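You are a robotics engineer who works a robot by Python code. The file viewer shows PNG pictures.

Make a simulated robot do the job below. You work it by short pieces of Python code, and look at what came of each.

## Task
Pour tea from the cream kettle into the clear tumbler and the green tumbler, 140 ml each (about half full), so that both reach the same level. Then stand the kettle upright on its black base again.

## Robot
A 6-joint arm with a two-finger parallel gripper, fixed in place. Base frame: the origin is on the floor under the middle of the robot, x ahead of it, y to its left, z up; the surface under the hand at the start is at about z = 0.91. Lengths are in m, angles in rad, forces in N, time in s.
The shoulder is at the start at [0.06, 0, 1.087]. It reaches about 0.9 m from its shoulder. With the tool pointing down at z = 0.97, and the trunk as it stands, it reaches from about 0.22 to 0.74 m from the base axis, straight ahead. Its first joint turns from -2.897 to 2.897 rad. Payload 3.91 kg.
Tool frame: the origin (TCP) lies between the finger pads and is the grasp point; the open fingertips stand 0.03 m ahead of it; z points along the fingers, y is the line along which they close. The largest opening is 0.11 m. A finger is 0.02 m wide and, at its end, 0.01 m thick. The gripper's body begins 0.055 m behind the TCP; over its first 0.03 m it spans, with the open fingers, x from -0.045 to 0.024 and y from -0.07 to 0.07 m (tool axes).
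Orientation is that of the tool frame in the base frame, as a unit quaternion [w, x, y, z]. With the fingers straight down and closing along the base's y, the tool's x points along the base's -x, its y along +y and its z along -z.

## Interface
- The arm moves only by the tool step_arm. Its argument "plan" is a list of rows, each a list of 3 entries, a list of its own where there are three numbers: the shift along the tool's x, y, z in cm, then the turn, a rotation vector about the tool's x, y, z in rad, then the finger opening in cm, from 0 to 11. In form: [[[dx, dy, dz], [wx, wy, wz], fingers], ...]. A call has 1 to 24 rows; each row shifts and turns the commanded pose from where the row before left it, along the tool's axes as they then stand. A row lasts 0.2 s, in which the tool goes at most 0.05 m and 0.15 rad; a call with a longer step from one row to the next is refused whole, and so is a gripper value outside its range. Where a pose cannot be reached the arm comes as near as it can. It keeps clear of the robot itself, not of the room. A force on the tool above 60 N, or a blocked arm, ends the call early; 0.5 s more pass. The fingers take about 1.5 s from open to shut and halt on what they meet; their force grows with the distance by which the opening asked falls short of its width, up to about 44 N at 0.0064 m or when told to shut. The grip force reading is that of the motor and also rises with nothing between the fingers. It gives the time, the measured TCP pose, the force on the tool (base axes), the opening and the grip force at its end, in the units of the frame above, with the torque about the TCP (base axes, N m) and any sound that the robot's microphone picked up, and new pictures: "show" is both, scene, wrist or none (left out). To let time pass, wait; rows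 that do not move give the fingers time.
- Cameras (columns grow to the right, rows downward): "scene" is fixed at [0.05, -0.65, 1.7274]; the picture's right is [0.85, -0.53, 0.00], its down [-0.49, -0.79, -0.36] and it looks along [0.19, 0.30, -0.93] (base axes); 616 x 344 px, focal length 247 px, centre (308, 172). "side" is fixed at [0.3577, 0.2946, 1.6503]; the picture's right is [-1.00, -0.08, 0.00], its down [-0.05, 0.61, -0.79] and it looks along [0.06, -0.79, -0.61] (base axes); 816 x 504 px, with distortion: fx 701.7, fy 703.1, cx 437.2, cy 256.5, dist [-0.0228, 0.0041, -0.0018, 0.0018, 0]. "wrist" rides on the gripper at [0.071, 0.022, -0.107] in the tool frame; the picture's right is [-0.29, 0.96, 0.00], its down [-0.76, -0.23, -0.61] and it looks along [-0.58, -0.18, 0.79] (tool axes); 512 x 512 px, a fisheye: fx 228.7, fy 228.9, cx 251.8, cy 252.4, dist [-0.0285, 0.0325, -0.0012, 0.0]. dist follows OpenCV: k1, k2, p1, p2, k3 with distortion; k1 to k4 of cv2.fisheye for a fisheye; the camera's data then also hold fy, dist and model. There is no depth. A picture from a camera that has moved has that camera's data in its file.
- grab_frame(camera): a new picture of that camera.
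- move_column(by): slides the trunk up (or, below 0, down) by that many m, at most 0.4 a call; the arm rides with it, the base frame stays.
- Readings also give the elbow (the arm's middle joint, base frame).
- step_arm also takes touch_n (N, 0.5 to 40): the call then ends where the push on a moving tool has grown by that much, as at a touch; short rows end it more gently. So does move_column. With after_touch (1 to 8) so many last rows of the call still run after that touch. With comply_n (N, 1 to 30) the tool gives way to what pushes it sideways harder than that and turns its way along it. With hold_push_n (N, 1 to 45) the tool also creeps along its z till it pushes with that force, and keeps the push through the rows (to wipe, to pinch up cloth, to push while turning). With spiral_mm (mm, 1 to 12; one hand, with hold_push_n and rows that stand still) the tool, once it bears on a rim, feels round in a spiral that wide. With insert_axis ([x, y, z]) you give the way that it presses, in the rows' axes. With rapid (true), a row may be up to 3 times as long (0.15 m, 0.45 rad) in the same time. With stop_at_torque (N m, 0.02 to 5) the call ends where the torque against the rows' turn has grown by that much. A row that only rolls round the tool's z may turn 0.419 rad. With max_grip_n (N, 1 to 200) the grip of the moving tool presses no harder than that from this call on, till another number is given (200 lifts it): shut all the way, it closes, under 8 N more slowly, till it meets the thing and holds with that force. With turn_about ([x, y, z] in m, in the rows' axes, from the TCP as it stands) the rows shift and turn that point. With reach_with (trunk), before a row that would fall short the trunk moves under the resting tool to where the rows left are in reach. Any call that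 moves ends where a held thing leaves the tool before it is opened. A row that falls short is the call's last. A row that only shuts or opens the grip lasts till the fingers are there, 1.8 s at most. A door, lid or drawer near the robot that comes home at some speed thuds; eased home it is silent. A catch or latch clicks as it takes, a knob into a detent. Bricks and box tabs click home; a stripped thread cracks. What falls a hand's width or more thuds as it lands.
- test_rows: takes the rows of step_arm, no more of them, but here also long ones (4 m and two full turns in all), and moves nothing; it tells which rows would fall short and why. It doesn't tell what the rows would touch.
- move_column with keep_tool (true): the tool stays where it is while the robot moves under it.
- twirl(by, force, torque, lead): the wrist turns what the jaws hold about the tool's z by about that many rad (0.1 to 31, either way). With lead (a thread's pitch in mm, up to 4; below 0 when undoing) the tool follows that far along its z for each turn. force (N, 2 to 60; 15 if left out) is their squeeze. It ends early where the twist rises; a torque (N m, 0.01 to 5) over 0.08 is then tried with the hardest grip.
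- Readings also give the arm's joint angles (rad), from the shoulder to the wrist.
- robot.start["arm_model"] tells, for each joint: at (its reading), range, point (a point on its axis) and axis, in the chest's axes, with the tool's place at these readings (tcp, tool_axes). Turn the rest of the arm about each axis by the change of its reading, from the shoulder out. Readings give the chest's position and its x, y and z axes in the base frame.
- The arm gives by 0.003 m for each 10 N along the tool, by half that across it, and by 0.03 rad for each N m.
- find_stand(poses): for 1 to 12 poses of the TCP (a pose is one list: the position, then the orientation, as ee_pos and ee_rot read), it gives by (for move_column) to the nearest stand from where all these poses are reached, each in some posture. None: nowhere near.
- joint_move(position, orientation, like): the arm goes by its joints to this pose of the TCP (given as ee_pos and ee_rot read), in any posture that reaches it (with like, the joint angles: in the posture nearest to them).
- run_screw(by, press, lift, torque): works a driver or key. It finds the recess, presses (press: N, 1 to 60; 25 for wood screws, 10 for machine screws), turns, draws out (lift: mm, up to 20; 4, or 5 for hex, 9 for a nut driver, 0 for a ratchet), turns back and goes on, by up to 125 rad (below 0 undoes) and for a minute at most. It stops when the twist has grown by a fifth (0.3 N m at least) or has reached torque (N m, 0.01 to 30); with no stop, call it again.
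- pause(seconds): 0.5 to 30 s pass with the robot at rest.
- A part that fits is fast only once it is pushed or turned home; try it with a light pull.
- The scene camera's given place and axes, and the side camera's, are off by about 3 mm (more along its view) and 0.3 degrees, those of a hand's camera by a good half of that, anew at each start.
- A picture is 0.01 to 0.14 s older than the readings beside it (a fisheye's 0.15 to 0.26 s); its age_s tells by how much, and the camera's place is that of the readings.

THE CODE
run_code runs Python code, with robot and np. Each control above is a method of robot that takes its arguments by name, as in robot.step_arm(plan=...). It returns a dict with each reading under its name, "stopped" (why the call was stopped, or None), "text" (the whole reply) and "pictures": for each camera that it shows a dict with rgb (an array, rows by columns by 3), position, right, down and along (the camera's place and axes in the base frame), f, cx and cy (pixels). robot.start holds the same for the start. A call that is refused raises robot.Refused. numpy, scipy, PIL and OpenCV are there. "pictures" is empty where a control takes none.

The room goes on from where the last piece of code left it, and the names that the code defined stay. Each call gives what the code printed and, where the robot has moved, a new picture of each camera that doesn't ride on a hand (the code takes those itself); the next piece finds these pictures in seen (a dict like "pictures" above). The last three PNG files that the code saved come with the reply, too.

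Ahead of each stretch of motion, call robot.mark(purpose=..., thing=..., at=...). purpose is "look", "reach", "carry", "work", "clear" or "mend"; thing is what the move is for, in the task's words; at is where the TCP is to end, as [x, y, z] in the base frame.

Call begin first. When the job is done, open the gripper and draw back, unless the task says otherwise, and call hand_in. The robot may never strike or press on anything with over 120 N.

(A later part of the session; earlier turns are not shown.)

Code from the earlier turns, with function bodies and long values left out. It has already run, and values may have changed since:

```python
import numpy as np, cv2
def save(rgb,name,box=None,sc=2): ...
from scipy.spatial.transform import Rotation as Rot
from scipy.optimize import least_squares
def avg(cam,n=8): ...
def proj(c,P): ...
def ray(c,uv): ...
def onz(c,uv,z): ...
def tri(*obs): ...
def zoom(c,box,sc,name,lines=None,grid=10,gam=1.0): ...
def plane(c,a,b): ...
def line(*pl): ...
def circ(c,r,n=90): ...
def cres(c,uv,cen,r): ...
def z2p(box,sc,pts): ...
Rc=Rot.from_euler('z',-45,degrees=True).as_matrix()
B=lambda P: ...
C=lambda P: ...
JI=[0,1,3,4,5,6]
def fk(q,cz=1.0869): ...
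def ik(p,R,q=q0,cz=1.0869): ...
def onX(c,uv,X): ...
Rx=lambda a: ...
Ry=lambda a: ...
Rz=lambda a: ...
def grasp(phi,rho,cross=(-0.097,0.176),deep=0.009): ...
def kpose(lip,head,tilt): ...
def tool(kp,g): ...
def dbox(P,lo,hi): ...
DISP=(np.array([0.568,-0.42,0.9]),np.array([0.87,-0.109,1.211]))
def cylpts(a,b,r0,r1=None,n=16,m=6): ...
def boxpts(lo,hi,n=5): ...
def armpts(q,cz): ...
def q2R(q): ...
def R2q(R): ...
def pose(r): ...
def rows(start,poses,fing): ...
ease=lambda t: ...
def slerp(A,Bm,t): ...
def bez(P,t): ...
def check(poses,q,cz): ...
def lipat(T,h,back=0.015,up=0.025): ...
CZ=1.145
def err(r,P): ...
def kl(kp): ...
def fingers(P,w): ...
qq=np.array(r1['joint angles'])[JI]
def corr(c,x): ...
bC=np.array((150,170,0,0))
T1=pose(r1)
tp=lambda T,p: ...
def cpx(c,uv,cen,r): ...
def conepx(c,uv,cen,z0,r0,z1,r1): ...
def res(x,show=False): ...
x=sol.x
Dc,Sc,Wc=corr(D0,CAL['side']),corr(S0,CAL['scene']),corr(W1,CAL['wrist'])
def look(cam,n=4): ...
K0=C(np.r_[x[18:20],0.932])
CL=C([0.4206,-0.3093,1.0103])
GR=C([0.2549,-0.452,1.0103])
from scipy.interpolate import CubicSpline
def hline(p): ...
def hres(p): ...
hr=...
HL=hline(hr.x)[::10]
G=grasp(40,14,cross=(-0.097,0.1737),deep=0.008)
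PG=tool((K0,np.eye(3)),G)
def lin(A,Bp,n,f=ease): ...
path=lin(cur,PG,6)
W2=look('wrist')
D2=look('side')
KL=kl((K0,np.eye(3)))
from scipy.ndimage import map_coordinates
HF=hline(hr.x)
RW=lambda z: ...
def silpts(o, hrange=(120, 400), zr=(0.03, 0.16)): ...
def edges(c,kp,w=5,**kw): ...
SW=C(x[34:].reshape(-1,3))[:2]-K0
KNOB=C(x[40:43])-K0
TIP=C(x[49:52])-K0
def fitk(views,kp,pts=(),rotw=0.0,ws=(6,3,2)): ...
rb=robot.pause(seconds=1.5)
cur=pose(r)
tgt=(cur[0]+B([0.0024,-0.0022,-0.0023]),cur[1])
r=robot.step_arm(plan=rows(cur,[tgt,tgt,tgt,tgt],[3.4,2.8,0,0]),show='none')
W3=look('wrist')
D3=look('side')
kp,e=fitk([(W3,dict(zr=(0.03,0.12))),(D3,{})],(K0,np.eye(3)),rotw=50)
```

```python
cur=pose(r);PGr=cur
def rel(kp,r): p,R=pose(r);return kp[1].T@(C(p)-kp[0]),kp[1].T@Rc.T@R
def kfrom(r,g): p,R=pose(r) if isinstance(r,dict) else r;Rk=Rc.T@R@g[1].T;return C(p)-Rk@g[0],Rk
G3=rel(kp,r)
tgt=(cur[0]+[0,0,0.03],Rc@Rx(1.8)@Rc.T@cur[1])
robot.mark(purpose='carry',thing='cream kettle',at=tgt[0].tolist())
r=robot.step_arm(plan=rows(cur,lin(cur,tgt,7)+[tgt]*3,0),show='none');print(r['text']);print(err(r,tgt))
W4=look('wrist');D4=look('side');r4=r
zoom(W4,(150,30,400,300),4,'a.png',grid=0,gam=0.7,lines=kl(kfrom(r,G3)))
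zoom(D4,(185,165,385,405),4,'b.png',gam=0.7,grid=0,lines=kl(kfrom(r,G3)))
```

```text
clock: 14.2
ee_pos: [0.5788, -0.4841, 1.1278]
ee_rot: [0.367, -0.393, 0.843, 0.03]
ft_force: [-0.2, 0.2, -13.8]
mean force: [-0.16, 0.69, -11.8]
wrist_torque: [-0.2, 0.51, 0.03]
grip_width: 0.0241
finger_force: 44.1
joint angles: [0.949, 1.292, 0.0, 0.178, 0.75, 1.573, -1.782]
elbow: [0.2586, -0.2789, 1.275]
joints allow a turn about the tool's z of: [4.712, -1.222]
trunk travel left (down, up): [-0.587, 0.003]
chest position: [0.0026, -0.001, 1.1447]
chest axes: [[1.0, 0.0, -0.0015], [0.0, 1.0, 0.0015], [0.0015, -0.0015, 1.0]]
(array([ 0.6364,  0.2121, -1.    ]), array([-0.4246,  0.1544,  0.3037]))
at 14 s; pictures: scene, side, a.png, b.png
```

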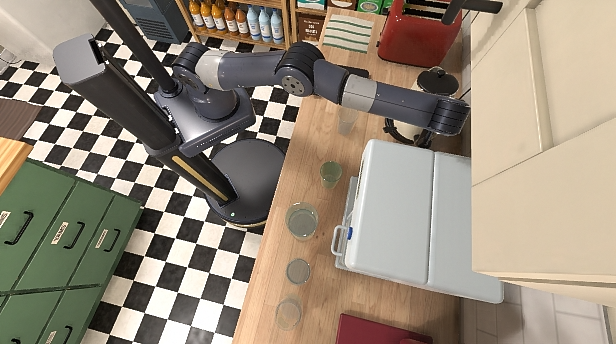

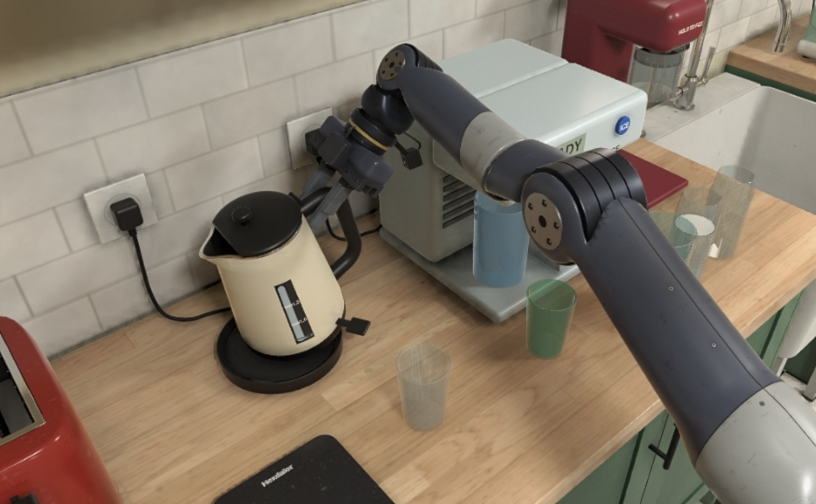

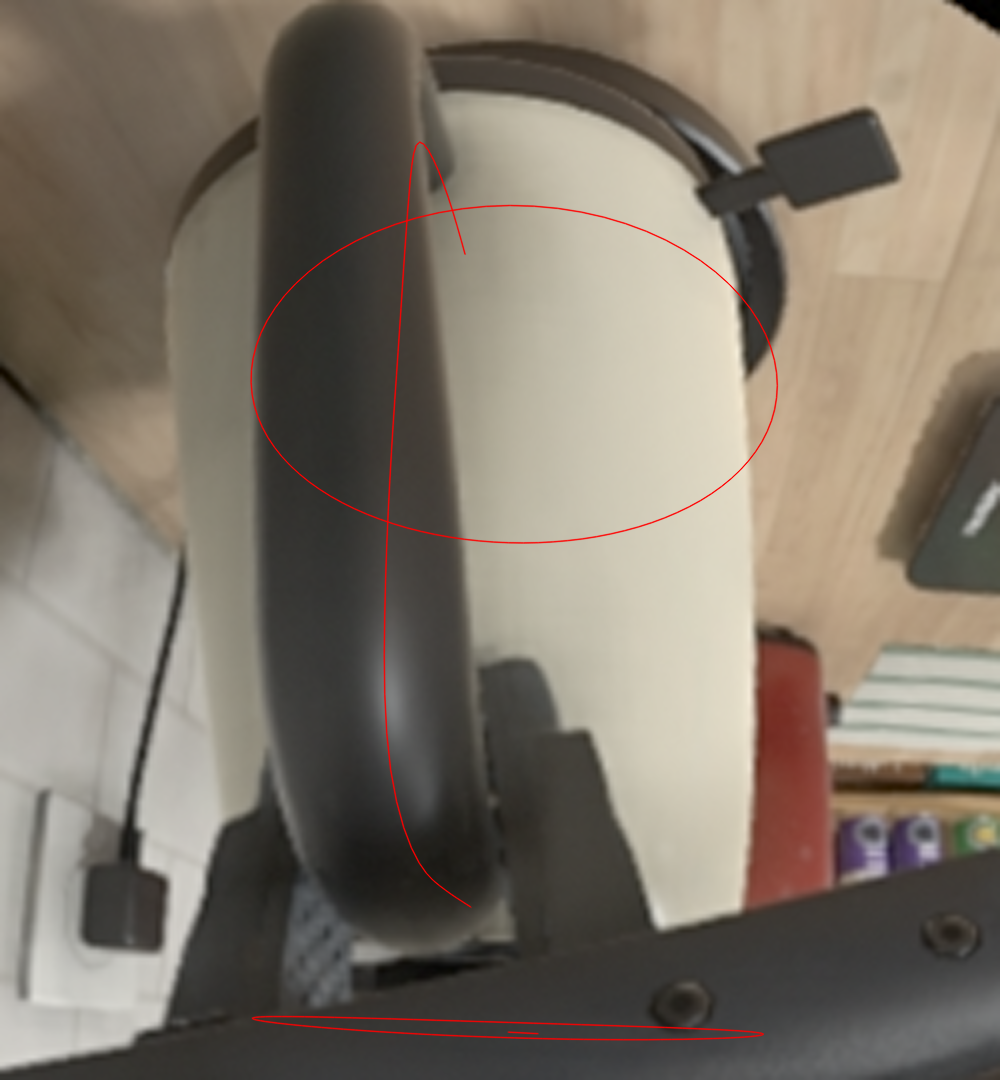

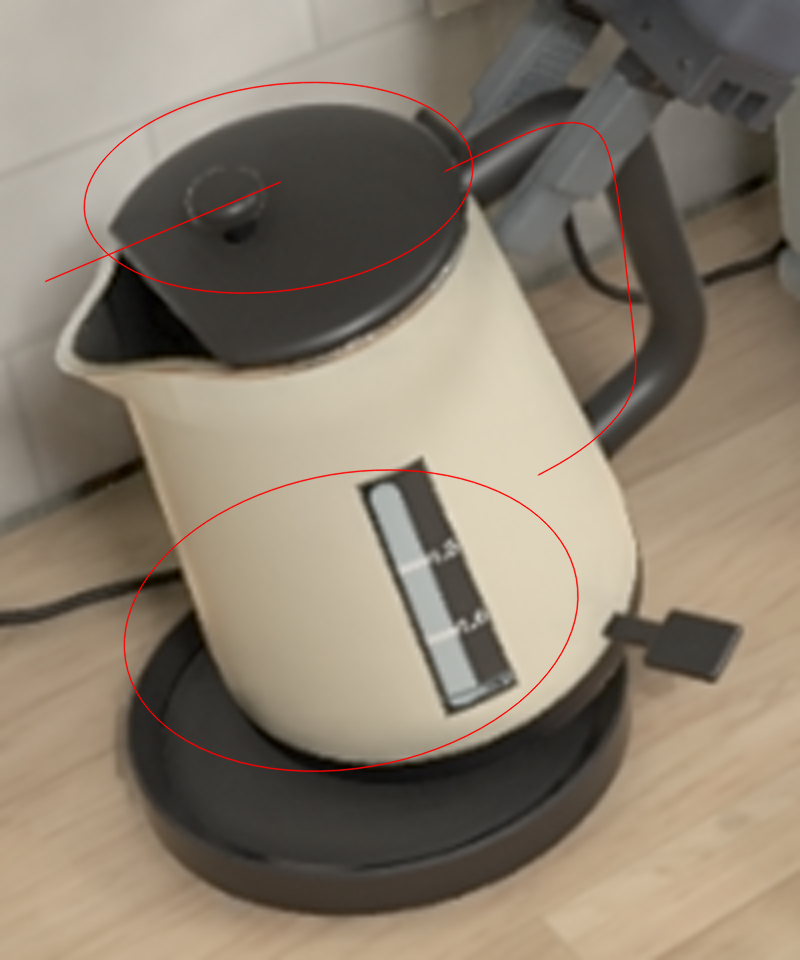

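```python
bb=np.array((185,165,0,0));bw=np.array((150,30,0,0))
pts=[(D4,TIP,z2p(bb,4,[(60,361)])[0]),(D4,KNOB,z2p(bb,4,[(225,198)])[0]),(D4,SW[0],z2p(bb,4,[(743,627)])[0]),(D4,SW[1],z2p(bb,4,[(716,680)])[0]),
 (W4,SW[0],z2p(bw,4,[(873,110)])[0]),(W4,SW[1],z2p(bw,4,[(900,180)])[0])]
def fitpts(pts,kp):
    mk=lambda p:(kp[0]+p[:3],Rot.from_rotvec(p[3:]).as_matrix()@kp[1])
    so=least_squares(lambda p:np.concatenate([proj(c,B(mk(p)[0]+mk(p)[1]@P))[0]-uv for c,P,uv in pts]),np.zeros(6),x_scale=0.01);return mk(so.x),so.fun.round(1)
k4,e=fitpts(pts,kfrom(r,G3));print(e)
k4,e=fitk([(W4,dict(zr=(0.03,0.12))),(D4,{})],k4,pts=pts,ws=(3,2))
rv=lambda R:np.degrees(Rot.from_matrix(R).as_rotvec())
print((k4[0]-K0)*1000,rv(k4[1]),e)
bc=k4[0]+circ((0,0,-0.008),0.078)@k4[1].T;low=bc[bc[:,2].argmin()];print('lowest',low,low-C(pose(r)[0]))
G4=rel(k4,r);print(G3[0],G4[0],rv(G4[1]@G3[1].T))
for g in(G3,G4):
  for sg in(-1,1):
    p=g[0]+g[1]@[-0.01,sg*0.012,0.03];print('tip gap',p,np.hypot(*p[:2])-RW(p[2]))
T=[];F=[]
for i in range(4):
    rp=robot.pause(seconds=0.5);T.append(rp['wrist_torque']);F.append(rp['mean force'])
print(C(np.array(F)),C(np.array(T)))
print('com',k4[0]+k4[1]@[0,0,0.06]-C(pose(r)[0]))
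W5=look('wrist');D5=look('side')
k5,e=fitk([(W5,dict(zr=(0.03,0.12))),(D5,{})],k4,ws=(4,2));print((k5[0]-K0)*1000,rv(k5[1]),e)
zoom(W5,(150,10,400,300),4,'a.png',grid=0,gam=0.6,lines=kl(k5))
zoom(D5,(205,280,385,405),7,'b.png',gam=0.5,grid=10)
```

```text
[-0.2  0.5  0.1 -0.7 -0.2 -0.  -0.5  0.1  0.2  0.5  0.2 -1. ]
[ 16.0563 -33.4437  15.6566] [-10.7001  -4.5788  -2.4025] 0.9006677614021347
lowest [0.7383 0.1953 0.9241] [-0.0133  0.1283 -0.2037]
[ 0.0012 -0.0921  0.1683] [ 0.0038 -0.0911  0.1665] [11.9291  4.6815  2.7689]
tip gap [ 0.017  -0.0652  0.1552] 0.004060070427941598
tip gap [-0.0063 -0.0651  0.1494] 0.00137287862330715
tip gap [ 0.0173 -0.0612  0.1581] 0.0006592037608946638
tip gap [-0.0064 -0.0612  0.1543] -0.0018551926716585052
[[ -0.4596   0.4596 -12.46  ]
 [ -0.3677  -0.0283 -12.61  ]
 [ -0.8415   0.6152 -12.38  ]
 [ -0.4667   0.4384 -12.41  ]] [[-0.4738  0.2333  0.03  ]
 [-0.396   0.2404  0.08  ]
 [-0.4243  0.2121  0.06  ]
 [-0.4101  0.2121  0.01  ]]
com [ 0.0087  0.0696 -0.1214]
[ 16.6875 -33.2729  14.3829] [-10.2687  -3.9839  -2.1089] 0.3347962221434996
at 16 s; pictures: scene, side, a.png, b.png
```

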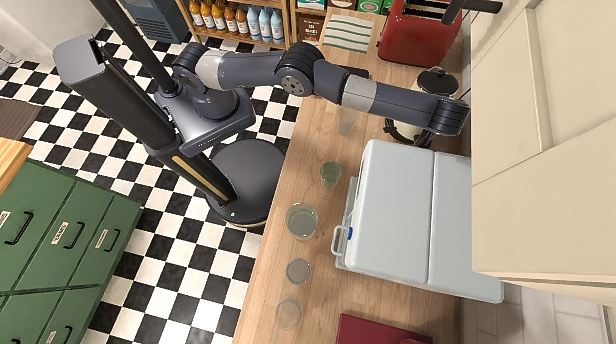

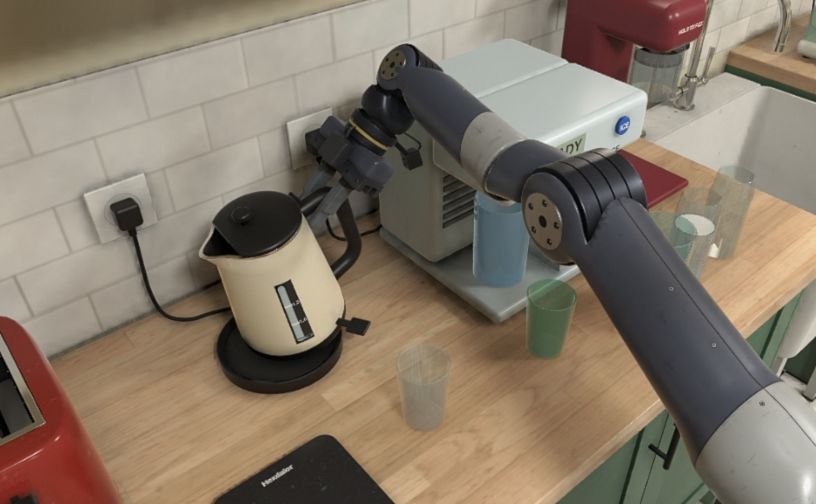

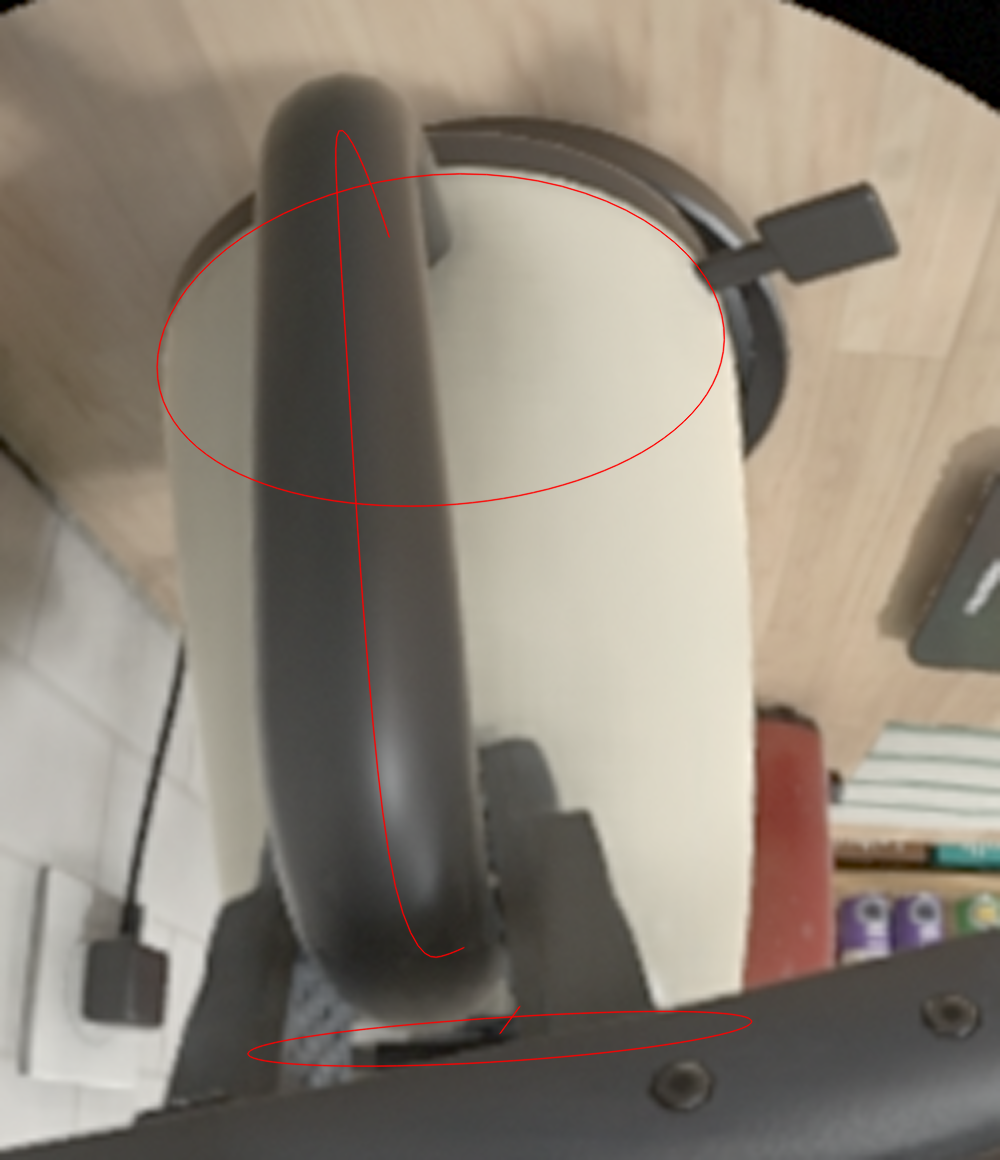

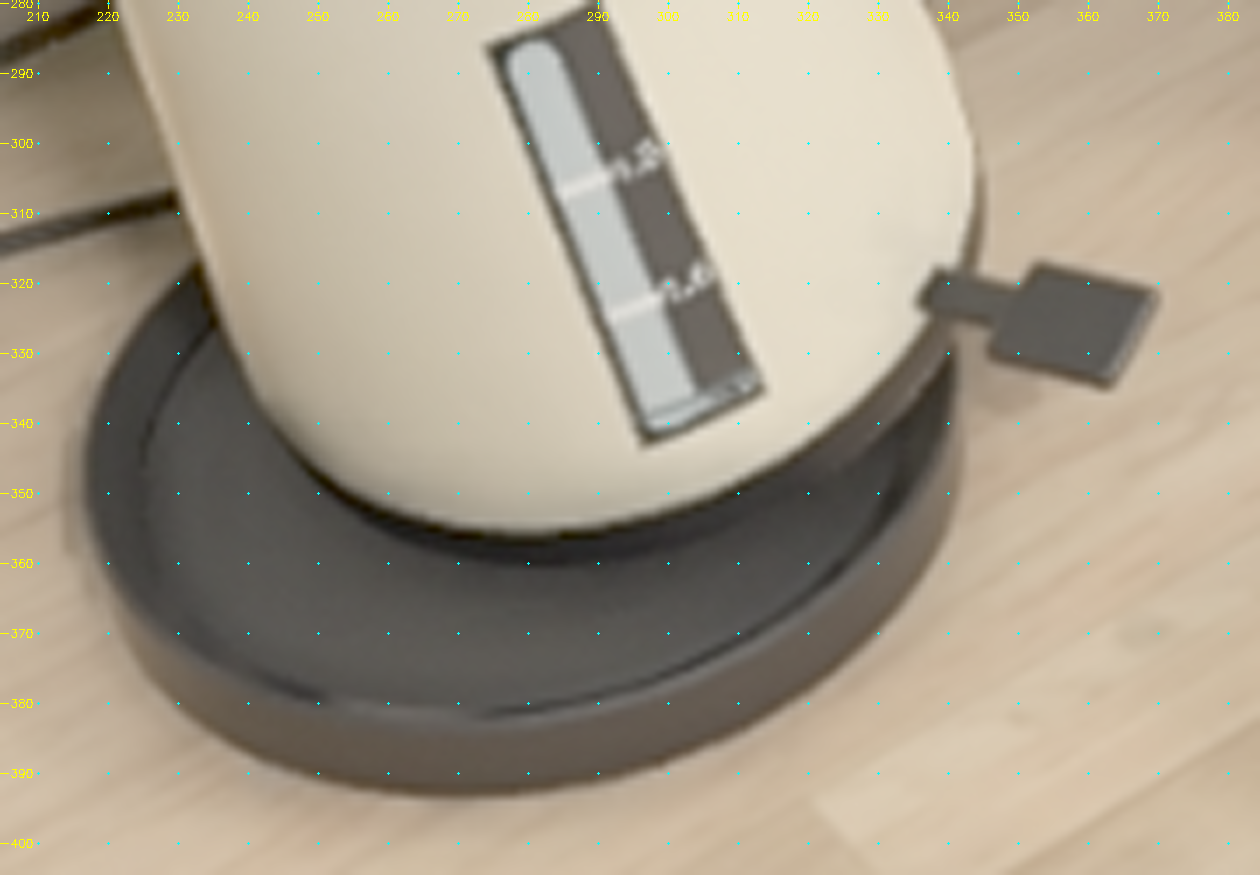

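```python
robot.mark(purpose='mend',thing='cream kettle',at=PGr[0].tolist())
r=robot.step_arm(plan=rows(tgt,lin(tgt,PGr,9),0),touch_n=24,show='none');print(r['text']);print(err(r,PGr))
W6=look('wrist');D6=look('side');r6=r
zoom(W6,(150,30,400,300),4,'a.png',grid=0,gam=0.7,lines=kl((K0,np.eye(3))))
zoom(D6,(185,165,385,405),4,'b.png',gam=0.7,grid=0,lines=kl((K0,np.eye(3))))
```

```text
clock: 18.4
ee_pos: [0.5754, -0.4837, 1.1024]
ee_rot: [0.367, -0.391, 0.844, 0.028]
ft_force: [-0.1, -1.5, -2.4]
wrist_torque: [0.42, 0.03, -0.13]
grip_width: 0.0242
finger_force: 43.8
joint angles: [0.953, 1.281, 0.0, 0.276, 0.75, 1.506, -1.841]
elbow: [0.2566, -0.2758, 1.2788]
joints allow a turn about the tool's z of: [4.712, -1.047]
trunk travel left (down, up): [-0.587, 0.003]
chest position: [0.0018, -0.0022, 1.1456]
chest axes: [[1.0, 0.0, -0.0009], [0.0, 1.0, 0.0013], [0.0009, -0.0013, 1.0]]
(array([-2.0506, -1.9092,  3.6   ]), array([ 1.3251,  0.0468, -0.0196]))
at 18 s; pictures: scene, side, a.png, b.png
```

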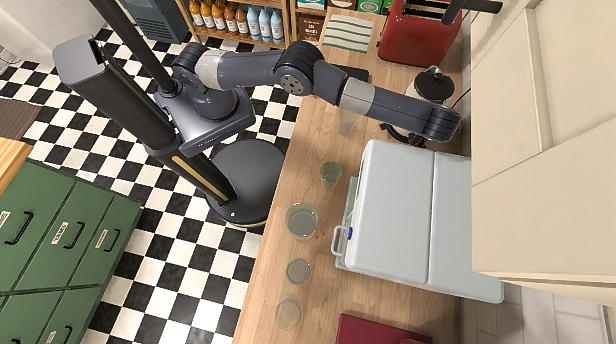

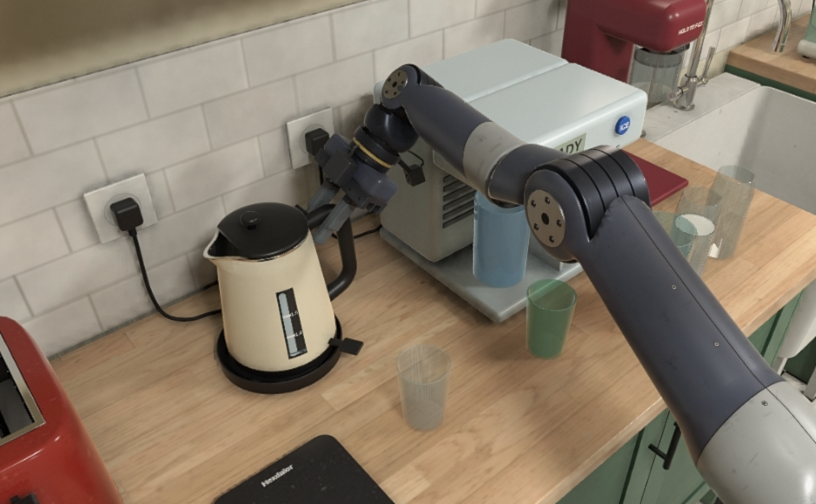

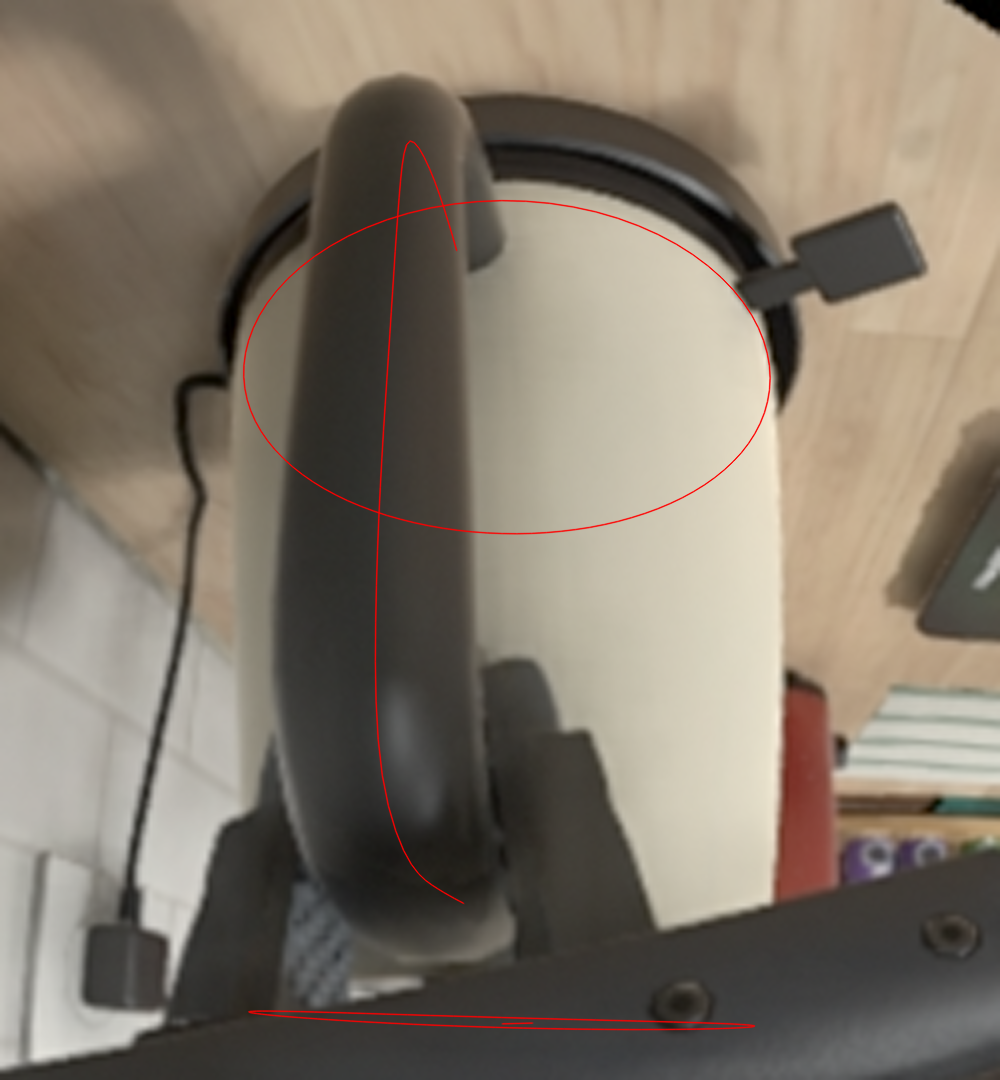

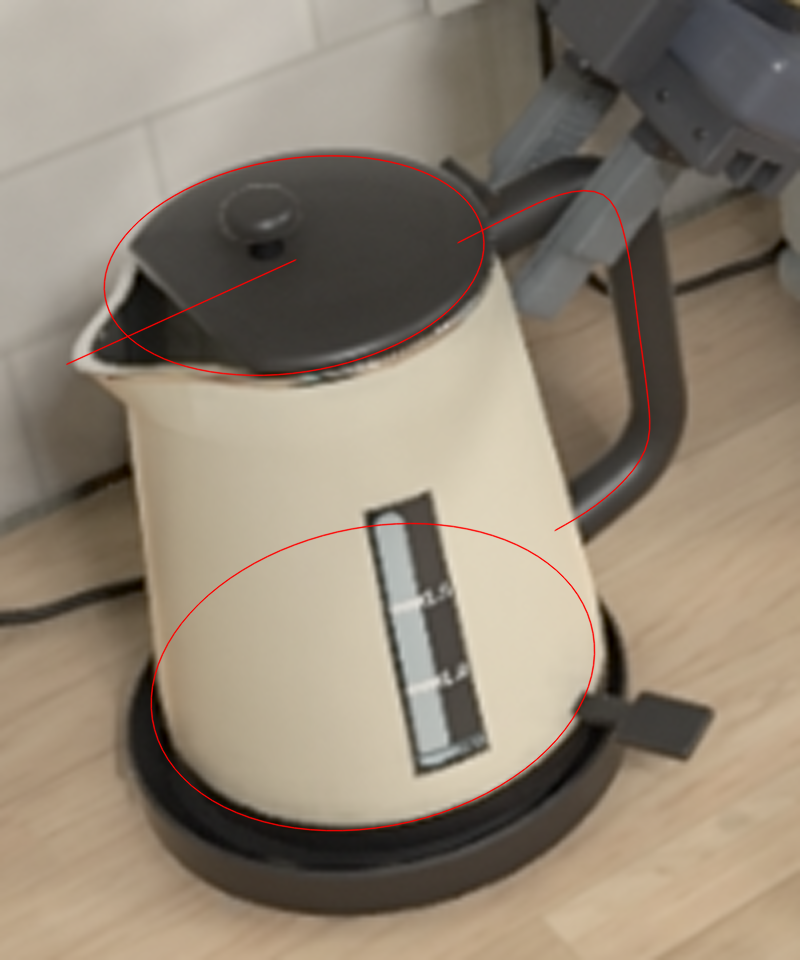

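```python
o=T1[1].T@(Wc['position']-T1[0])
for uv in z2p(bC,5,[(731,101),(790,90),(820,110),(848,178),(890,175),(950,280),(1018,395)]):
    d=T1[1].T@ray(Wc,uv)[0];print((o+d*(0.01-o[0])/d[0]).round(4))
for uv in z2p(bC,5,[(287,227),(228,240),(190,345),(150,385),(50,605)]):
    d=T1[1].T@ray(Wc,uv)[0];print((o+d*(0.01-o[0])/d[0]).round(4))
def graspT(psi=9,pitch=8,diag=4,cen=(-0.092,0.1035),deep=0.012):
    R=np.c_[[0,-1,0],[0,0,-1],[1,0,0.]]
    R=Rx(diag)@Rz(psi)@Ry(pitch)@R
    return np.r_[0,cen]+R[:,2]*deep,R
GT=graspT();print(np.linalg.det(GT[1]))
KK=(K0,np.eye(3))
pT=tool(KK,GT)
def both(P,cz):
    q,e=ik(*P,q=[0.9,0.8,1.2,0.8,0.8,-1],cz=cz)
    wrap=lambda a:(a+np.pi)%(2*np.pi)-np.pi
    q=wrap(q);q2=wrap(q*[1,1,1,1,-1,1]+[0,0,0,np.pi,0,np.pi])
    return (q,q2,e) if q[4]>0 else (q2,q,e)
for cz in (1.145,1.0,0.9,0.8,0.7):
    print(cz)
    for n,P in dict(pre=(pT[0]-pT[1][:,2]*0.07,pT[1]),g=pT,lift=(pT[0]+[0,0,0.1],pT[1]),c30=tool(kpose(lipat(CL,60,0.05,0.11),60,30),GT),c=tool(kpose(lipat(CL,60),60,80),GT),g55=tool(kpose(lipat(GR,25,0.02,0.06),25,55),GT),gr=tool(kpose(lipat(GR,25),25,85),GT)).items():
        a,b,e=both(P,cz);print('  ',n,a.round(2),b[3:].round(2),round(e,3),'elbow',C(fk(a,cz)[2][2]).round(2))
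```

```text
[0.01   0.0318 0.0297]
[0.01   0.0396 0.0288]
[0.01   0.0417 0.0208]
[0.01   0.0403 0.0025]
[0.01   0.0448 0.001 ]
[ 0.01    0.0443 -0.0207]
[ 0.01    0.0445 -0.0385]
[ 0.01   -0.0295  0.0284]
[ 0.01   -0.0389  0.0302]
[ 0.01   -0.0382  0.004 ]
[ 0.01   -0.042  -0.0026]
[ 0.01   -0.0442 -0.0371]
1.0
1.145
   pre [0.83 1.   1.56 2.87 0.88 1.79] [-0.27 -0.88 -1.35] 0.0 elbow [0.33 0.03 1.37]
   g [0.8  1.12 1.29 2.87 0.73 1.82] [-0.27 -0.73 -1.32] 0.0 elbow [0.36 0.04 1.33]
   lift [0.8  0.92 1.31 2.8  0.56 1.91] [-0.34 -0.56 -1.23] 0.0 elbow [0.31 0.04 1.39]
   c30 [1.26 0.4  2.38 3.11 1.01 1.13] [-0.03 -1.01 -2.02] 0.0 elbow [ 0.14 -0.01  1.49]
   c [ 0.65  0.27  2.19 -2.15  0.93 -0.35] [ 0.99 -0.93  2.8 ] 0.0 elbow [0.11 0.05 1.5 ]
   g55 [ 1.2   0.29  2.3  -2.23  0.98  0.23] [ 0.91 -0.98 -2.91] 0.0 elbow [0.11 0.01 1.5 ]
   gr [ 0.96  0.33  2.06 -1.82  1.11 -0.6 ] [ 1.32 -1.11  2.54] 0.0 elbow [0.13 0.03 1.5 ]
1.0
   pre [0.83 0.68 1.56 2.76 0.58 1.94] [-0.39 -0.58 -1.2 ] 0.0 elbow [0.25 0.03 1.3 ]
   g [0.8  0.84 1.3  2.74 0.47 1.98] [-0.4  -0.47 -1.16] 0.0 elbow [0.29 0.04 1.27]
   lift [0.8  0.7  1.21 2.41 0.27 2.33] [-0.73 -0.27 -0.81] 0.0 elbow [0.25 0.04 1.3 ]
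   c30 [ 1.26 -0.12  2.2   3.05  0.32  1.19] [-0.09 -0.32 -1.95] 0.0 elbow [-0.02  0.08  1.36]
   c [ 0.65 -0.06  1.96 -1.66  0.74 -1.06] [ 1.49 -0.74  2.08] 0.0 elbow [-0.01  0.04  1.36]
   g55 [ 1.2  -0.12  2.08 -1.7   0.72 -0.54] [ 1.44 -0.72  2.6 ] 0.0 elbow [-0.02  0.07  1.36]
   gr [ 0.96  0.04  1.84 -1.55  1.05 -1.17] [ 1.6  -1.05  1.97] 0.0 elbow [0.03 0.04 1.37]
0.9
   pre [0.83 0.52 1.47 2.5  0.35 2.23] [-0.65 -0.35 -0.91] 0.0 elbow [0.2  0.04 1.23]
   g [0.8  0.7  1.21 2.41 0.27 2.33] [-0.73 -0.27 -0.81] 0.0 elbow [0.25 0.04 1.2 ]
   lift [ 0.8   0.61  1.03  1.27  0.19 -2.79] [-1.87 -0.19  0.35] 0.0 elbow [0.23 0.04 1.22]
   c30 [ 1.26 -0.27  1.98  0.44  0.06 -2.47] [-2.7  -0.06  0.67] 0.0 elbow [-0.07  0.1   1.24]
   c [ 0.65 -0.14  1.71 -1.31  0.77 -1.53] [ 1.83 -0.77  1.61] 0.0 elbow [-0.04  0.03  1.26]
   g55 [ 1.2  -0.22  1.84 -1.32  0.74 -1.05] [ 1.82 -0.74  2.09] 0.0 elbow [-0.06  0.09  1.25]
   gr [ 0.96 -0.03  1.6  -1.37  1.08 -1.53] [ 1.77 -1.08  1.61] 0.0 elbow [0.   0.05 1.26]
0.8
   pre [ 0.83  0.42  1.29  1.6   0.21 -3.13] [-1.54 -0.21  0.01] 0.0 elbow [0.16 0.04 1.14]
   g [ 0.8   0.61  1.03  1.27  0.19 -2.79] [-1.87 -0.19  0.35] 0.0 elbow [0.23 0.04 1.12]
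   lift [ 0.8   0.61  0.74  0.48  0.39 -1.98] [-2.66 -0.39  1.16] 0.0 elbow [0.23 0.04 1.12]
   c30 [ 1.26 -0.29  1.69  0.08  0.37 -2.1 ] [-3.07 -0.37  1.04] 0.0 elbow [-0.08  0.1   1.14]
   c [ 0.65 -0.12  1.4  -1.06  0.88 -1.9 ] [ 2.09 -0.88  1.24] 0.0 elbow [-0.03  0.03  1.16]
   g55 [ 1.2  -0.22  1.54 -1.05  0.86 -1.44] [ 2.09 -0.86  1.7 ] 0.0 elbow [-0.06  0.09  1.15]
   gr [ 0.96 -0.01  1.29 -1.23  1.16 -1.84] [ 1.91 -1.16  1.3 ] 0.0 elbow [0.01 0.05 1.16]
0.7
   pre [ 0.83  0.4   1.02  0.64  0.35 -2.14] [-2.5  -0.35  1.  ] 0.0 elbow [0.16 0.04 1.05]
   g [ 0.8   0.61  0.74  0.48  0.39 -1.98] [-2.66 -0.39  1.16] 0.0 elbow [0.23 0.04 1.02]
   lift [ 0.8   0.77  0.17  0.25  0.79 -1.71] [-2.89 -0.79  1.44] 0.0 elbow [0.27 0.04 0.98]
   c30 [ 1.26 -0.23  1.35  0.04  0.65 -2.07] [-3.1  -0.65  1.07] 0.0 elbow [-0.06  0.09  1.05]
   c [ 0.65 -0.03  1.01 -0.88  1.05 -2.2 ] [ 2.26 -1.05  0.94] 0.0 elbow [0.   0.04 1.06]
   g55 [ 1.2  -0.14  1.18 -0.88  1.02 -1.73] [ 2.27 -1.02  1.41] 0.0 elbow [-0.03  0.07  1.06]
   gr [ 0.96  0.09  0.87 -1.13  1.28 -2.15] [ 2.01 -1.28  0.99] 0.0 elbow [0.05 0.04 1.07]
at 18 s; pictures: none, as the robot has not moved
```

```python
def graspT(psi=6,pitch=8,diag=3,cen=(-0.092,0.1035),deep=0.018):
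    R=np.c_[[0,1,0],[0,0,1],[1,0,0.]]
    R=Rx(diag)@Rz(psi)@Ry(pitch)@R
    return np.r_[0,cen]+R[:,2]*deep,R
GT=graspT()
TALL=np.array([0.4524,-0.318,1.063])
def dcyl(P,c,r,z0=0.9): return np.hypot(np.maximum(np.hypot(*(P-c)[:,:2].T)-r,0),np.maximum(np.maximum(P[:,2]-c[2],z0-P[:,2]),0))
def fpts(w): return np.concatenate([boxpts((-0.01,sg*w/2,z0),(0.01,sg*(w/2+t),z1),4) for sg in(-1,1) for z0,z1,t in[(0,0.03,0.01),(-0.055,0,0.0145)]])
def dket(P,kp):
    Q=(P-kp[0])@kp[1]
    body=np.hypot(np.maximum(np.hypot(Q[:,0],Q[:,1])-RW(Q[:,2].clip(0.018,0.193)),0),np.maximum(Q[:,2]-0.2,0)).min()
    h=np.linalg.norm(Q[:,None]-HL[None],axis=2).min()-0.0125
    sw=np.linalg.norm(Q[:,None]-np.array([SW[0],SW[1],SW[0]*[.8,.8,1],SW[1]*[.8,.8,1]])[None],axis=2).min()
    return body,h,sw
def clear(q,w,kp,cz=None):
    cz=cz or CZ;P,R,_,_=fk(q,cz);A=np.r_[armpts(q,cz),C(fpts(w)@R.T+P)]
    return np.r_[dbox(A,*DISP).min(),dcyl(A,CL,0.035).min(),dcyl(A,GR,0.035).min(),dcyl(A,TALL,0.047).min(),dket(A,kp)]
k6,e=fitk([(W6,dict(zr=(0.03,0.12))),(D6,{})],(K0+[0,-0.003,0],np.eye(3)));print((k6[0]-K0)*1000,rv(k6[1]),e)
KK=(K0+[0,-0.002,0],np.eye(3))
PI=tool(KK,graspT(psi=17,pitch=11,deep=-0.05,cen=(-0.085,0.099)))
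qI=both(PI,CZ)[1];print(qI,C(PI[0]))
cur=pose(r);qc=ik(*cur,np.array(r['joint angles'])[JI],CZ)[0]
def ik3(p,w,q):
    so=least_squares(lambda a:fk(np.r_[a,w],CZ)[0]-p,q[:3]);return np.r_[so.x,w]
c0=C(cur[0]);cI=C(PI[0])
N=40
ts=np.linspace(0,1,N+1)
sp=CubicSpline([0,0.12,0.3,0.6,1],[c0,c0+[-0.014,0.002,0.055],[0.655,0.05,1.175],[0.64,0.04,1.125],cI],bc_type='clamped')
def trap(t,a=0.15):
    t=np.clip(t,0,1);v=1/(1-a)
    return np.where(t<a,v*t*t/(2*a),np.where(t>1-a,1-v*(1-t)**2/(2*a),v*(t-a/2)))
Q=[];q=qc;path=[]
for t in ts[1:]:
    u=trap((t-0.11)/0.89);q=ik3(B(sp(t)),qc[3:]+(qI[3:]-qc[3:])*u,q);Q.append(q);path.append(fk(q,CZ)[:2])
path=[(p,Rot.from_matrix(R).as_matrix()) for p,R in path]
RW_=rows(cur,path,6)
for q,rw in zip(Q,RW_):print(q.round(2),np.linalg.norm(rw[0]).round(1),np.linalg.norm(rw[1]).round(3),clear(q,0.055,KK).round(3))
pT=tool(KK,GT)
for P in lin(PI,pT,6,lambda t:t):
    q=ik(*P,q,CZ)[0];print('ins',q.round(2),clear(q,0.055,KK).round(3))
ext=[pT,(pT[0]+[0,0,0.1],pT[1]),tool(kpose(lipat(CL,60,0.05,0.11),60,30),GT),tool(kpose(lipat(CL,60),60,80),GT),tool(kpose(lipat(GR,25),25,92),GT)]
print(robot.test_rows(plan=rows(cur,path[3::2]+ext,6))['text'])
```

```text
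[ 0.7447 -4.8131 -0.0041] [-0.6447 -0.8188  0.3322] 0.4243083564427203
[ 0.8843  1.0133  1.489  -0.5579 -0.8218  1.9485] [0.7018 0.057  1.0398]
[ 0.95  1.28  0.26  0.75  1.51 -1.84] 0.4 0.004 [0.01  0.167 0.2   0.259 0.004 0.014 0.133]
[ 0.95  1.26  0.28  0.75  1.51 -1.84] 1.1 0.009 [0.011 0.172 0.204 0.264 0.005 0.014 0.142]
[ 0.95  1.23  0.3   0.75  1.51 -1.84] 1.5 0.011 [0.012 0.18  0.209 0.272 0.007 0.013 0.154]
[ 0.95  1.19  0.33  0.75  1.51 -1.84] 1.6 0.008 [0.012 0.187 0.215 0.281 0.01  0.016 0.167]
[ 0.95  1.15  0.37  0.75  1.51 -1.83] 1.5 0.007 [0.012 0.19  0.218 0.291 0.015 0.026 0.178]
[ 0.95  1.1   0.44  0.74  1.49 -1.81] 1.3 0.039 [0.011 0.189 0.216 0.291 0.024 0.031 0.187]
[ 0.96  1.04  0.52  0.72  1.46 -1.76] 1.3 0.07 [0.011 0.185 0.212 0.286 0.032 0.034 0.192]
[ 0.96  0.98  0.62  0.7   1.42 -1.68] 1.3 0.097 [0.014 0.18  0.207 0.28  0.038 0.037 0.196]
[ 0.95  0.91  0.72  0.66  1.36 -1.59] 1.3 0.121 [0.019 0.174 0.203 0.277 0.043 0.039 0.198]
[ 0.95  0.85  0.83  0.62  1.29 -1.47] 1.3 0.14 [0.026 0.168 0.202 0.278 0.048 0.044 0.198]
[ 0.94  0.79  0.93  0.58  1.21 -1.34] 1.2 0.139 [0.034 0.161 0.203 0.279 0.056 0.052 0.198]
[ 0.93  0.73  1.01  0.54  1.13 -1.22] 1.1 0.132 [0.044 0.155 0.204 0.277 0.065 0.059 0.196]
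[ 0.92  0.69  1.09  0.49  1.05 -1.09] 0.9 0.126 [0.06  0.15  0.203 0.277 0.071 0.065 0.194]
[ 0.9   0.65  1.15  0.45  0.98 -0.97] 0.8 0.119 [0.059 0.146 0.202 0.28  0.074 0.071 0.191]
[ 0.89  0.62  1.21  0.41  0.9  -0.84] 0.6 0.114 [0.058 0.143 0.202 0.285 0.075 0.077 0.188]
[ 0.88  0.6   1.27  0.36  0.82 -0.72] 0.5 0.109 [0.057 0.14  0.202 0.291 0.075 0.082 0.185]
[ 0.86  0.58  1.31  0.32  0.75 -0.59] 0.4 0.105 [0.058 0.138 0.202 0.295 0.073 0.086 0.181]
[ 0.85  0.56  1.36  0.28  0.67 -0.47] 0.4 0.101 [0.059 0.137 0.202 0.289 0.071 0.089 0.178]
[ 0.84  0.56  1.4   0.23  0.59 -0.34] 0.4 0.098 [0.062 0.137 0.195 0.284 0.069 0.089 0.174]
[ 0.82  0.55  1.43  0.19  0.51 -0.22] 0.5 0.096 [0.066 0.137 0.186 0.281 0.066 0.087 0.17 ]
[ 0.81  0.55  1.46  0.15  0.44 -0.09] 0.5 0.094 [0.068 0.138 0.178 0.278 0.062 0.082 0.167]
[0.8  0.56 1.49 0.1  0.36 0.03] 0.6 0.092 [0.068 0.13  0.17  0.277 0.059 0.075 0.163]
[0.8  0.57 1.51 0.06 0.28 0.16] 0.7 0.091 [0.069 0.12  0.162 0.276 0.055 0.069 0.16 ]
[0.79 0.59 1.53 0.02 0.21 0.28] 0.7 0.09 [0.07  0.11  0.155 0.276 0.052 0.062 0.156]
[ 0.79  0.6   1.55 -0.03  0.13  0.41] 0.8 0.09 [0.072 0.1   0.148 0.276 0.048 0.055 0.151]
[ 0.79  0.63  1.56 -0.07  0.05  0.53] 0.8 0.091 [0.073 0.09  0.143 0.275 0.043 0.049 0.143]
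[ 0.79  0.65  1.57 -0.11 -0.03  0.66] 0.9 0.092 [0.075 0.081 0.14  0.271 0.038 0.042 0.135]
[ 0.79  0.68  1.58 -0.15 -0.1   0.78] 0.9 0.094 [0.077 0.073 0.137 0.267 0.033 0.036 0.126]
[ 0.79  0.71  1.58 -0.2  -0.18  0.91] 0.9 0.096 [0.079 0.066 0.135 0.265 0.028 0.031 0.118]
[ 0.8   0.74  1.58 -0.24 -0.26  1.03] 0.9 0.099 [0.082 0.062 0.129 0.265 0.024 0.026 0.11 ]
[ 0.81  0.77  1.58 -0.28 -0.33  1.16] 0.9 0.101 [0.084 0.06  0.12  0.266 0.021 0.022 0.103]
[ 0.82  0.81  1.58 -0.33 -0.41  1.28] 0.8 0.105 [0.087 0.049 0.114 0.263 0.019 0.02  0.098]
[ 0.83  0.84  1.57 -0.37 -0.49  1.41] 0.8 0.108 [0.09  0.039 0.111 0.255 0.017 0.018 0.09 ]
[ 0.84  0.88  1.56 -0.41 -0.57  1.53] 0.7 0.111 [0.094 0.033 0.112 0.246 0.016 0.018 0.078]
[ 0.85  0.92  1.54 -0.46 -0.64  1.66] 0.7 0.113 [0.089 0.031 0.107 0.238 0.016 0.018 0.066]
[ 0.86  0.95  1.53 -0.49 -0.71  1.76] 0.6 0.098 [0.083 0.032 0.095 0.231 0.017 0.017 0.056]
[ 0.87  0.98  1.51 -0.52 -0.76  1.84] 0.5 0.078 [0.077 0.033 0.085 0.226 0.017 0.015 0.048]
[ 0.88  1.    1.5  -0.54 -0.79  1.9 ] 0.3 0.056 [0.073 0.033 0.078 0.223 0.016 0.014 0.043]
[ 0.88  1.01  1.49 -0.55 -0.81  1.94] 0.2 0.034 [0.071 0.03  0.074 0.221 0.013 0.013 0.04 ]
[ 0.88  1.01  1.49 -0.56 -0.82  1.95] 0.1 0.011 [0.07  0.029 0.072 0.22  0.012 0.013 0.039]
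ins [ 0.87  1.03  1.46 -0.5  -0.8   1.92] [0.074 0.023 0.077 0.229 0.008 0.01  0.032]
ins [ 0.85  1.05  1.42 -0.43 -0.78  1.89] [0.079 0.019 0.082 0.239 0.005 0.008 0.029]
ins [ 0.83  1.07  1.39 -0.37 -0.76  1.86] [0.085 0.017 0.089 0.249 0.004 0.006 0.028]
ins [ 0.81  1.09  1.35 -0.3  -0.74  1.82] [0.091 0.016 0.097 0.259 0.005 0.007 0.028]
ins [ 0.8   1.11  1.31 -0.24 -0.72  1.78] [0.099 0.015 0.105 0.27  0.006 0.005 0.027]
ins [ 0.78  1.13  1.27 -0.17 -0.7   1.74] [0.107 0.015 0.115 0.281 0.005 0.008 0.026]
would fall short: row 13 (row 13: the arm can't take that pose from this posture; short by 0.013 m and 0.14 rad; another posture of the arm reaches the last pose; with reach_with the robot looks for a place from which the rows are in reach)
at 18 s; pictures: scene, side
```

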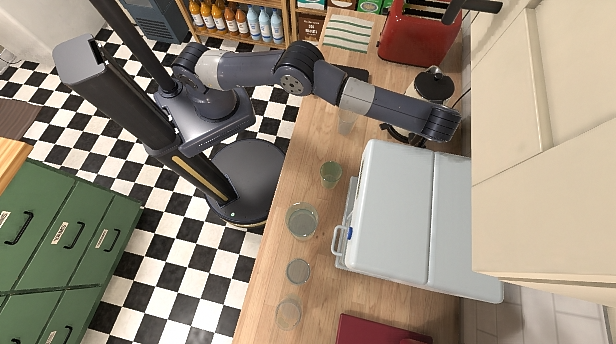

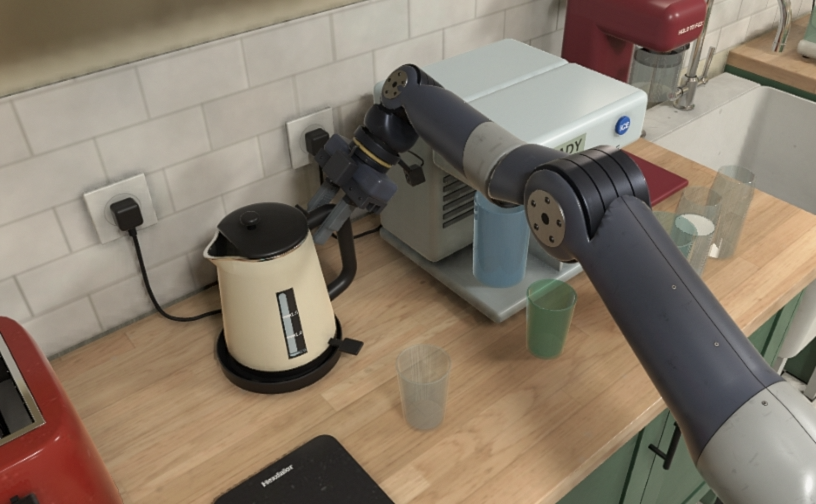

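```python
PI=tool(KK,graspT(psi=19,pitch=12,deep=-0.06,cen=(-0.085,0.099)));qI=both(PI,CZ)[1]
for i0 in (12,16,19):
    print(i0,Q[i0].round(2),C(path[i0][0]))
    for t in np.linspace(0,1,9):
        q=Q[i0]+(qI-Q[i0])*t;print('   ',C(fk(q,CZ)[0]).round(3),clear(q,0.055,KK).round(3))
```

```text
12 [ 0.92  0.69  1.09  0.49  1.05 -1.09] [0.6463 0.0475 1.1722]
    [0.646 0.048 1.172] [0.06  0.15  0.203 0.277 0.071 0.065 0.194]
    [0.669 0.012 1.134] [0.023 0.146 0.171 0.266 0.064 0.054 0.159]
    [ 0.687 -0.018  1.106] [0.011 0.12  0.146 0.251 0.077 0.029 0.151]
    [ 0.702 -0.038  1.087] [0.    0.094 0.136 0.229 0.077 0.029 0.161]
    [ 0.714 -0.046  1.074] [0.    0.082 0.115 0.223 0.075 0.031 0.138]
    [ 0.722 -0.039  1.065] [0.001 0.065 0.096 0.221 0.07  0.025 0.117]
    [ 0.722 -0.019  1.057] [0.026 0.053 0.095 0.22  0.067 0.009 0.102]
    [0.714 0.013 1.05 ] [ 0.052  0.051  0.093  0.212  0.052 -0.012  0.092]
    [0.693 0.052 1.042] [0.063 0.032 0.071 0.208 0.021 0.014 0.05 ]
16 [ 0.86  0.58  1.31  0.32  0.75 -0.59] [0.628  0.0409 1.1591]
    [0.628 0.041 1.159] [0.058 0.138 0.202 0.295 0.073 0.086 0.181]
    [0.651 0.013 1.135] [0.04  0.142 0.178 0.266 0.069 0.063 0.161]
    [ 0.671 -0.008  1.116] [0.024 0.112 0.15  0.247 0.077 0.035 0.159]
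    [ 0.687 -0.02   1.101] [0.015 0.087 0.129 0.237 0.075 0.024 0.166]
    [ 0.701 -0.023  1.089] [0.015 0.072 0.113 0.232 0.067 0.015 0.146]
    [ 0.709 -0.016  1.078] [0.025 0.064 0.102 0.23  0.064 0.005 0.124]
    [0.712 0.001 1.066] [ 0.043  0.058  0.097  0.225  0.062 -0.008  0.113]
    [0.707 0.024 1.054] [ 0.059  0.057  0.096  0.215  0.043 -0.007  0.084]
    [0.693 0.052 1.042] [0.063 0.032 0.071 0.208 0.021 0.014 0.05 ]
19 [ 0.82  0.55  1.43  0.19  0.51 -0.22] [0.628  0.039  1.1466]
    [0.628 0.039 1.147] [0.066 0.137 0.186 0.281 0.066 0.087 0.17 ]
    [0.649 0.018 1.13 ] [0.05  0.123 0.161 0.264 0.064 0.056 0.161]
    [0.668 0.004 1.116] [0.037 0.097 0.14  0.253 0.066 0.033 0.162]
    [ 0.684 -0.003  1.104] [0.032 0.078 0.127 0.247 0.066 0.019 0.165]
    [ 0.696 -0.004  1.093] [0.035 0.068 0.115 0.238 0.062 0.007 0.141]
    [0.703 0.002 1.081] [ 0.043  0.064  0.107  0.24   0.06  -0.003  0.125]
    [0.706 0.015 1.068] [ 0.057  0.061  0.099  0.228  0.05  -0.006  0.111]
    [0.703 0.032 1.056] [ 0.063  0.055  0.096  0.217  0.037 -0.004  0.077]
    [0.693 0.052 1.042] [0.063 0.032 0.071 0.208 0.021 0.014 0.05 ]
at 18 s; pictures: none, as the robot has not moved
```

```python
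wA=np.array([0.25,0.7,-1.1]);cA=np.array([0.62,0.07,1.165])
sp=CubicSpline([0,0.33,1],[c0,c0+[-0.015,0.006,0.056],cA],bc_type='clamped')
q=qc;seg1=[];Q=[]
for t in np.linspace(0,1,15)[1:]:
    u=trap((t-0.3)/0.7,0.3);q=ik3(B(sp(t)),qc[3:]+(wA-qc[3:])*u,q);Q.append(q);p,R=fk(q,CZ)[:2];seg1.append((p,Rot.from_matrix(R).as_matrix()))
for q,rw in zip(Q,rows(cur,seg1,5)):print(q.round(2),np.linalg.norm(rw[0]).round(1),np.linalg.norm(rw[1]).round(3),clear(q,0.05,KK).round(3),armpts(q,CZ)[:,2].max().round(2))
qA=Q[-1];qB=ik3(B([0.652,0.055,1.075]),np.array([-0.3,-0.62,1.7]),qA)
for t in np.linspace(0,1,9):
    q=qA+(qB-qA)*t;print('   ',C(fk(q,CZ)[0]).round(3),clear(q,0.055,KK).round(3))
PB=fk(qB,CZ)[:2]
for P in lin(PB,PI,5,lambda t:t):
    q=ik(*P,q,CZ)[0];print('s3',q.round(2),clear(q,0.055,KK).round(3))
print(robot.test_rows(plan=rows(cur,seg1,5))['text'])
```

```text
[ 0.95  1.28  0.26  0.75  1.51 -1.84] 0.5 0.005 [0.01  0.168 0.2   0.259 0.004 0.012 0.135] 1.31
[ 0.95  1.26  0.28  0.75  1.51 -1.84] 1.2 0.011 [0.012 0.173 0.205 0.265 0.004 0.011 0.145] 1.32
[ 0.95  1.23  0.3   0.75  1.51 -1.84] 1.6 0.012 [0.013 0.181 0.212 0.274 0.005 0.009 0.158] 1.34
[ 0.95  1.18  0.33  0.75  1.51 -1.84] 1.7 0.006 [0.015 0.188 0.217 0.285 0.008 0.015 0.171] 1.35
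[ 0.95  1.13  0.4   0.74  1.5  -1.82] 1.6 0.019 [0.017 0.192 0.219 0.297 0.014 0.025 0.181] 1.36
[ 0.94  1.05  0.52  0.71  1.45 -1.78] 1.5 0.075 [0.019 0.188 0.216 0.293 0.024 0.03  0.188] 1.38
[ 0.92  0.95  0.66  0.65  1.35 -1.69] 1.5 0.121 [0.027 0.181 0.212 0.291 0.029 0.035 0.192] 1.39
[ 0.9   0.85  0.82  0.58  1.24 -1.59] 1.6 0.14 [0.04  0.172 0.21  0.292 0.035 0.04  0.193] 1.42
[ 0.88  0.76  0.95  0.51  1.12 -1.48] 1.6 0.128 [0.052 0.162 0.21  0.295 0.04  0.049 0.191] 1.43
[ 0.86  0.69  1.08  0.43  1.   -1.37] 1.6 0.116 [0.062 0.151 0.21  0.297 0.047 0.059 0.188] 1.44
[ 0.83  0.62  1.19  0.36  0.88 -1.26] 1.4 0.105 [0.074 0.142 0.21  0.295 0.056 0.07  0.184] 1.45
[ 0.81  0.58  1.28  0.3   0.78 -1.17] 1.2 0.082 [0.087 0.134 0.209 0.294 0.064 0.077 0.181] 1.46
[ 0.8   0.55  1.34  0.26  0.72 -1.12] 0.8 0.046 [0.095 0.128 0.208 0.293 0.07  0.083 0.179] 1.46
[ 0.79  0.54  1.36  0.25  0.7  -1.1 ] 0.3 0.015 [0.097 0.126 0.207 0.292 0.072 0.085 0.178] 1.46
    [0.62  0.07  1.165] [0.097 0.125 0.207 0.292 0.072 0.084 0.177]
    [0.634 0.054 1.146] [0.081 0.122 0.184 0.288 0.066 0.07  0.159]
    [0.645 0.041 1.129] [0.068 0.118 0.17  0.291 0.053 0.064 0.146]
    [0.654 0.032 1.115] [0.066 0.097 0.162 0.271 0.048 0.054 0.142]
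    [0.66  0.028 1.104] [0.059 0.076 0.138 0.262 0.047 0.04  0.142]
    [0.663 0.028 1.095] [0.062 0.065 0.125 0.256 0.043 0.033 0.136]
    [0.663 0.033 1.087] [0.073 0.064 0.119 0.253 0.041 0.031 0.118]
    [0.659 0.042 1.08 ] [0.092 0.041 0.109 0.263 0.04  0.035 0.099]
    [0.652 0.055 1.075] [0.103 0.018 0.119 0.256 0.041 0.044 0.086]
s3 [ 0.84  0.83  1.67 -0.38 -0.66  1.77] [0.098 0.013 0.116 0.245 0.036 0.037 0.082]
s3 [ 0.86  0.87  1.63 -0.46 -0.7   1.84] [0.095 0.009 0.109 0.234 0.032 0.031 0.077]
s3 [ 0.88  0.91  1.6  -0.53 -0.75  1.89] [0.087 0.013 0.096 0.224 0.029 0.025 0.07 ]
s3 [ 0.89  0.95  1.55 -0.59 -0.79  1.95] [0.075 0.023 0.084 0.215 0.026 0.019 0.06 ]
s3 [ 0.91  0.99  1.51 -0.64 -0.83  1.99] [0.063 0.032 0.071 0.208 0.021 0.014 0.05 ]
every row is in reach
at 18 s; pictures: scene, side
```

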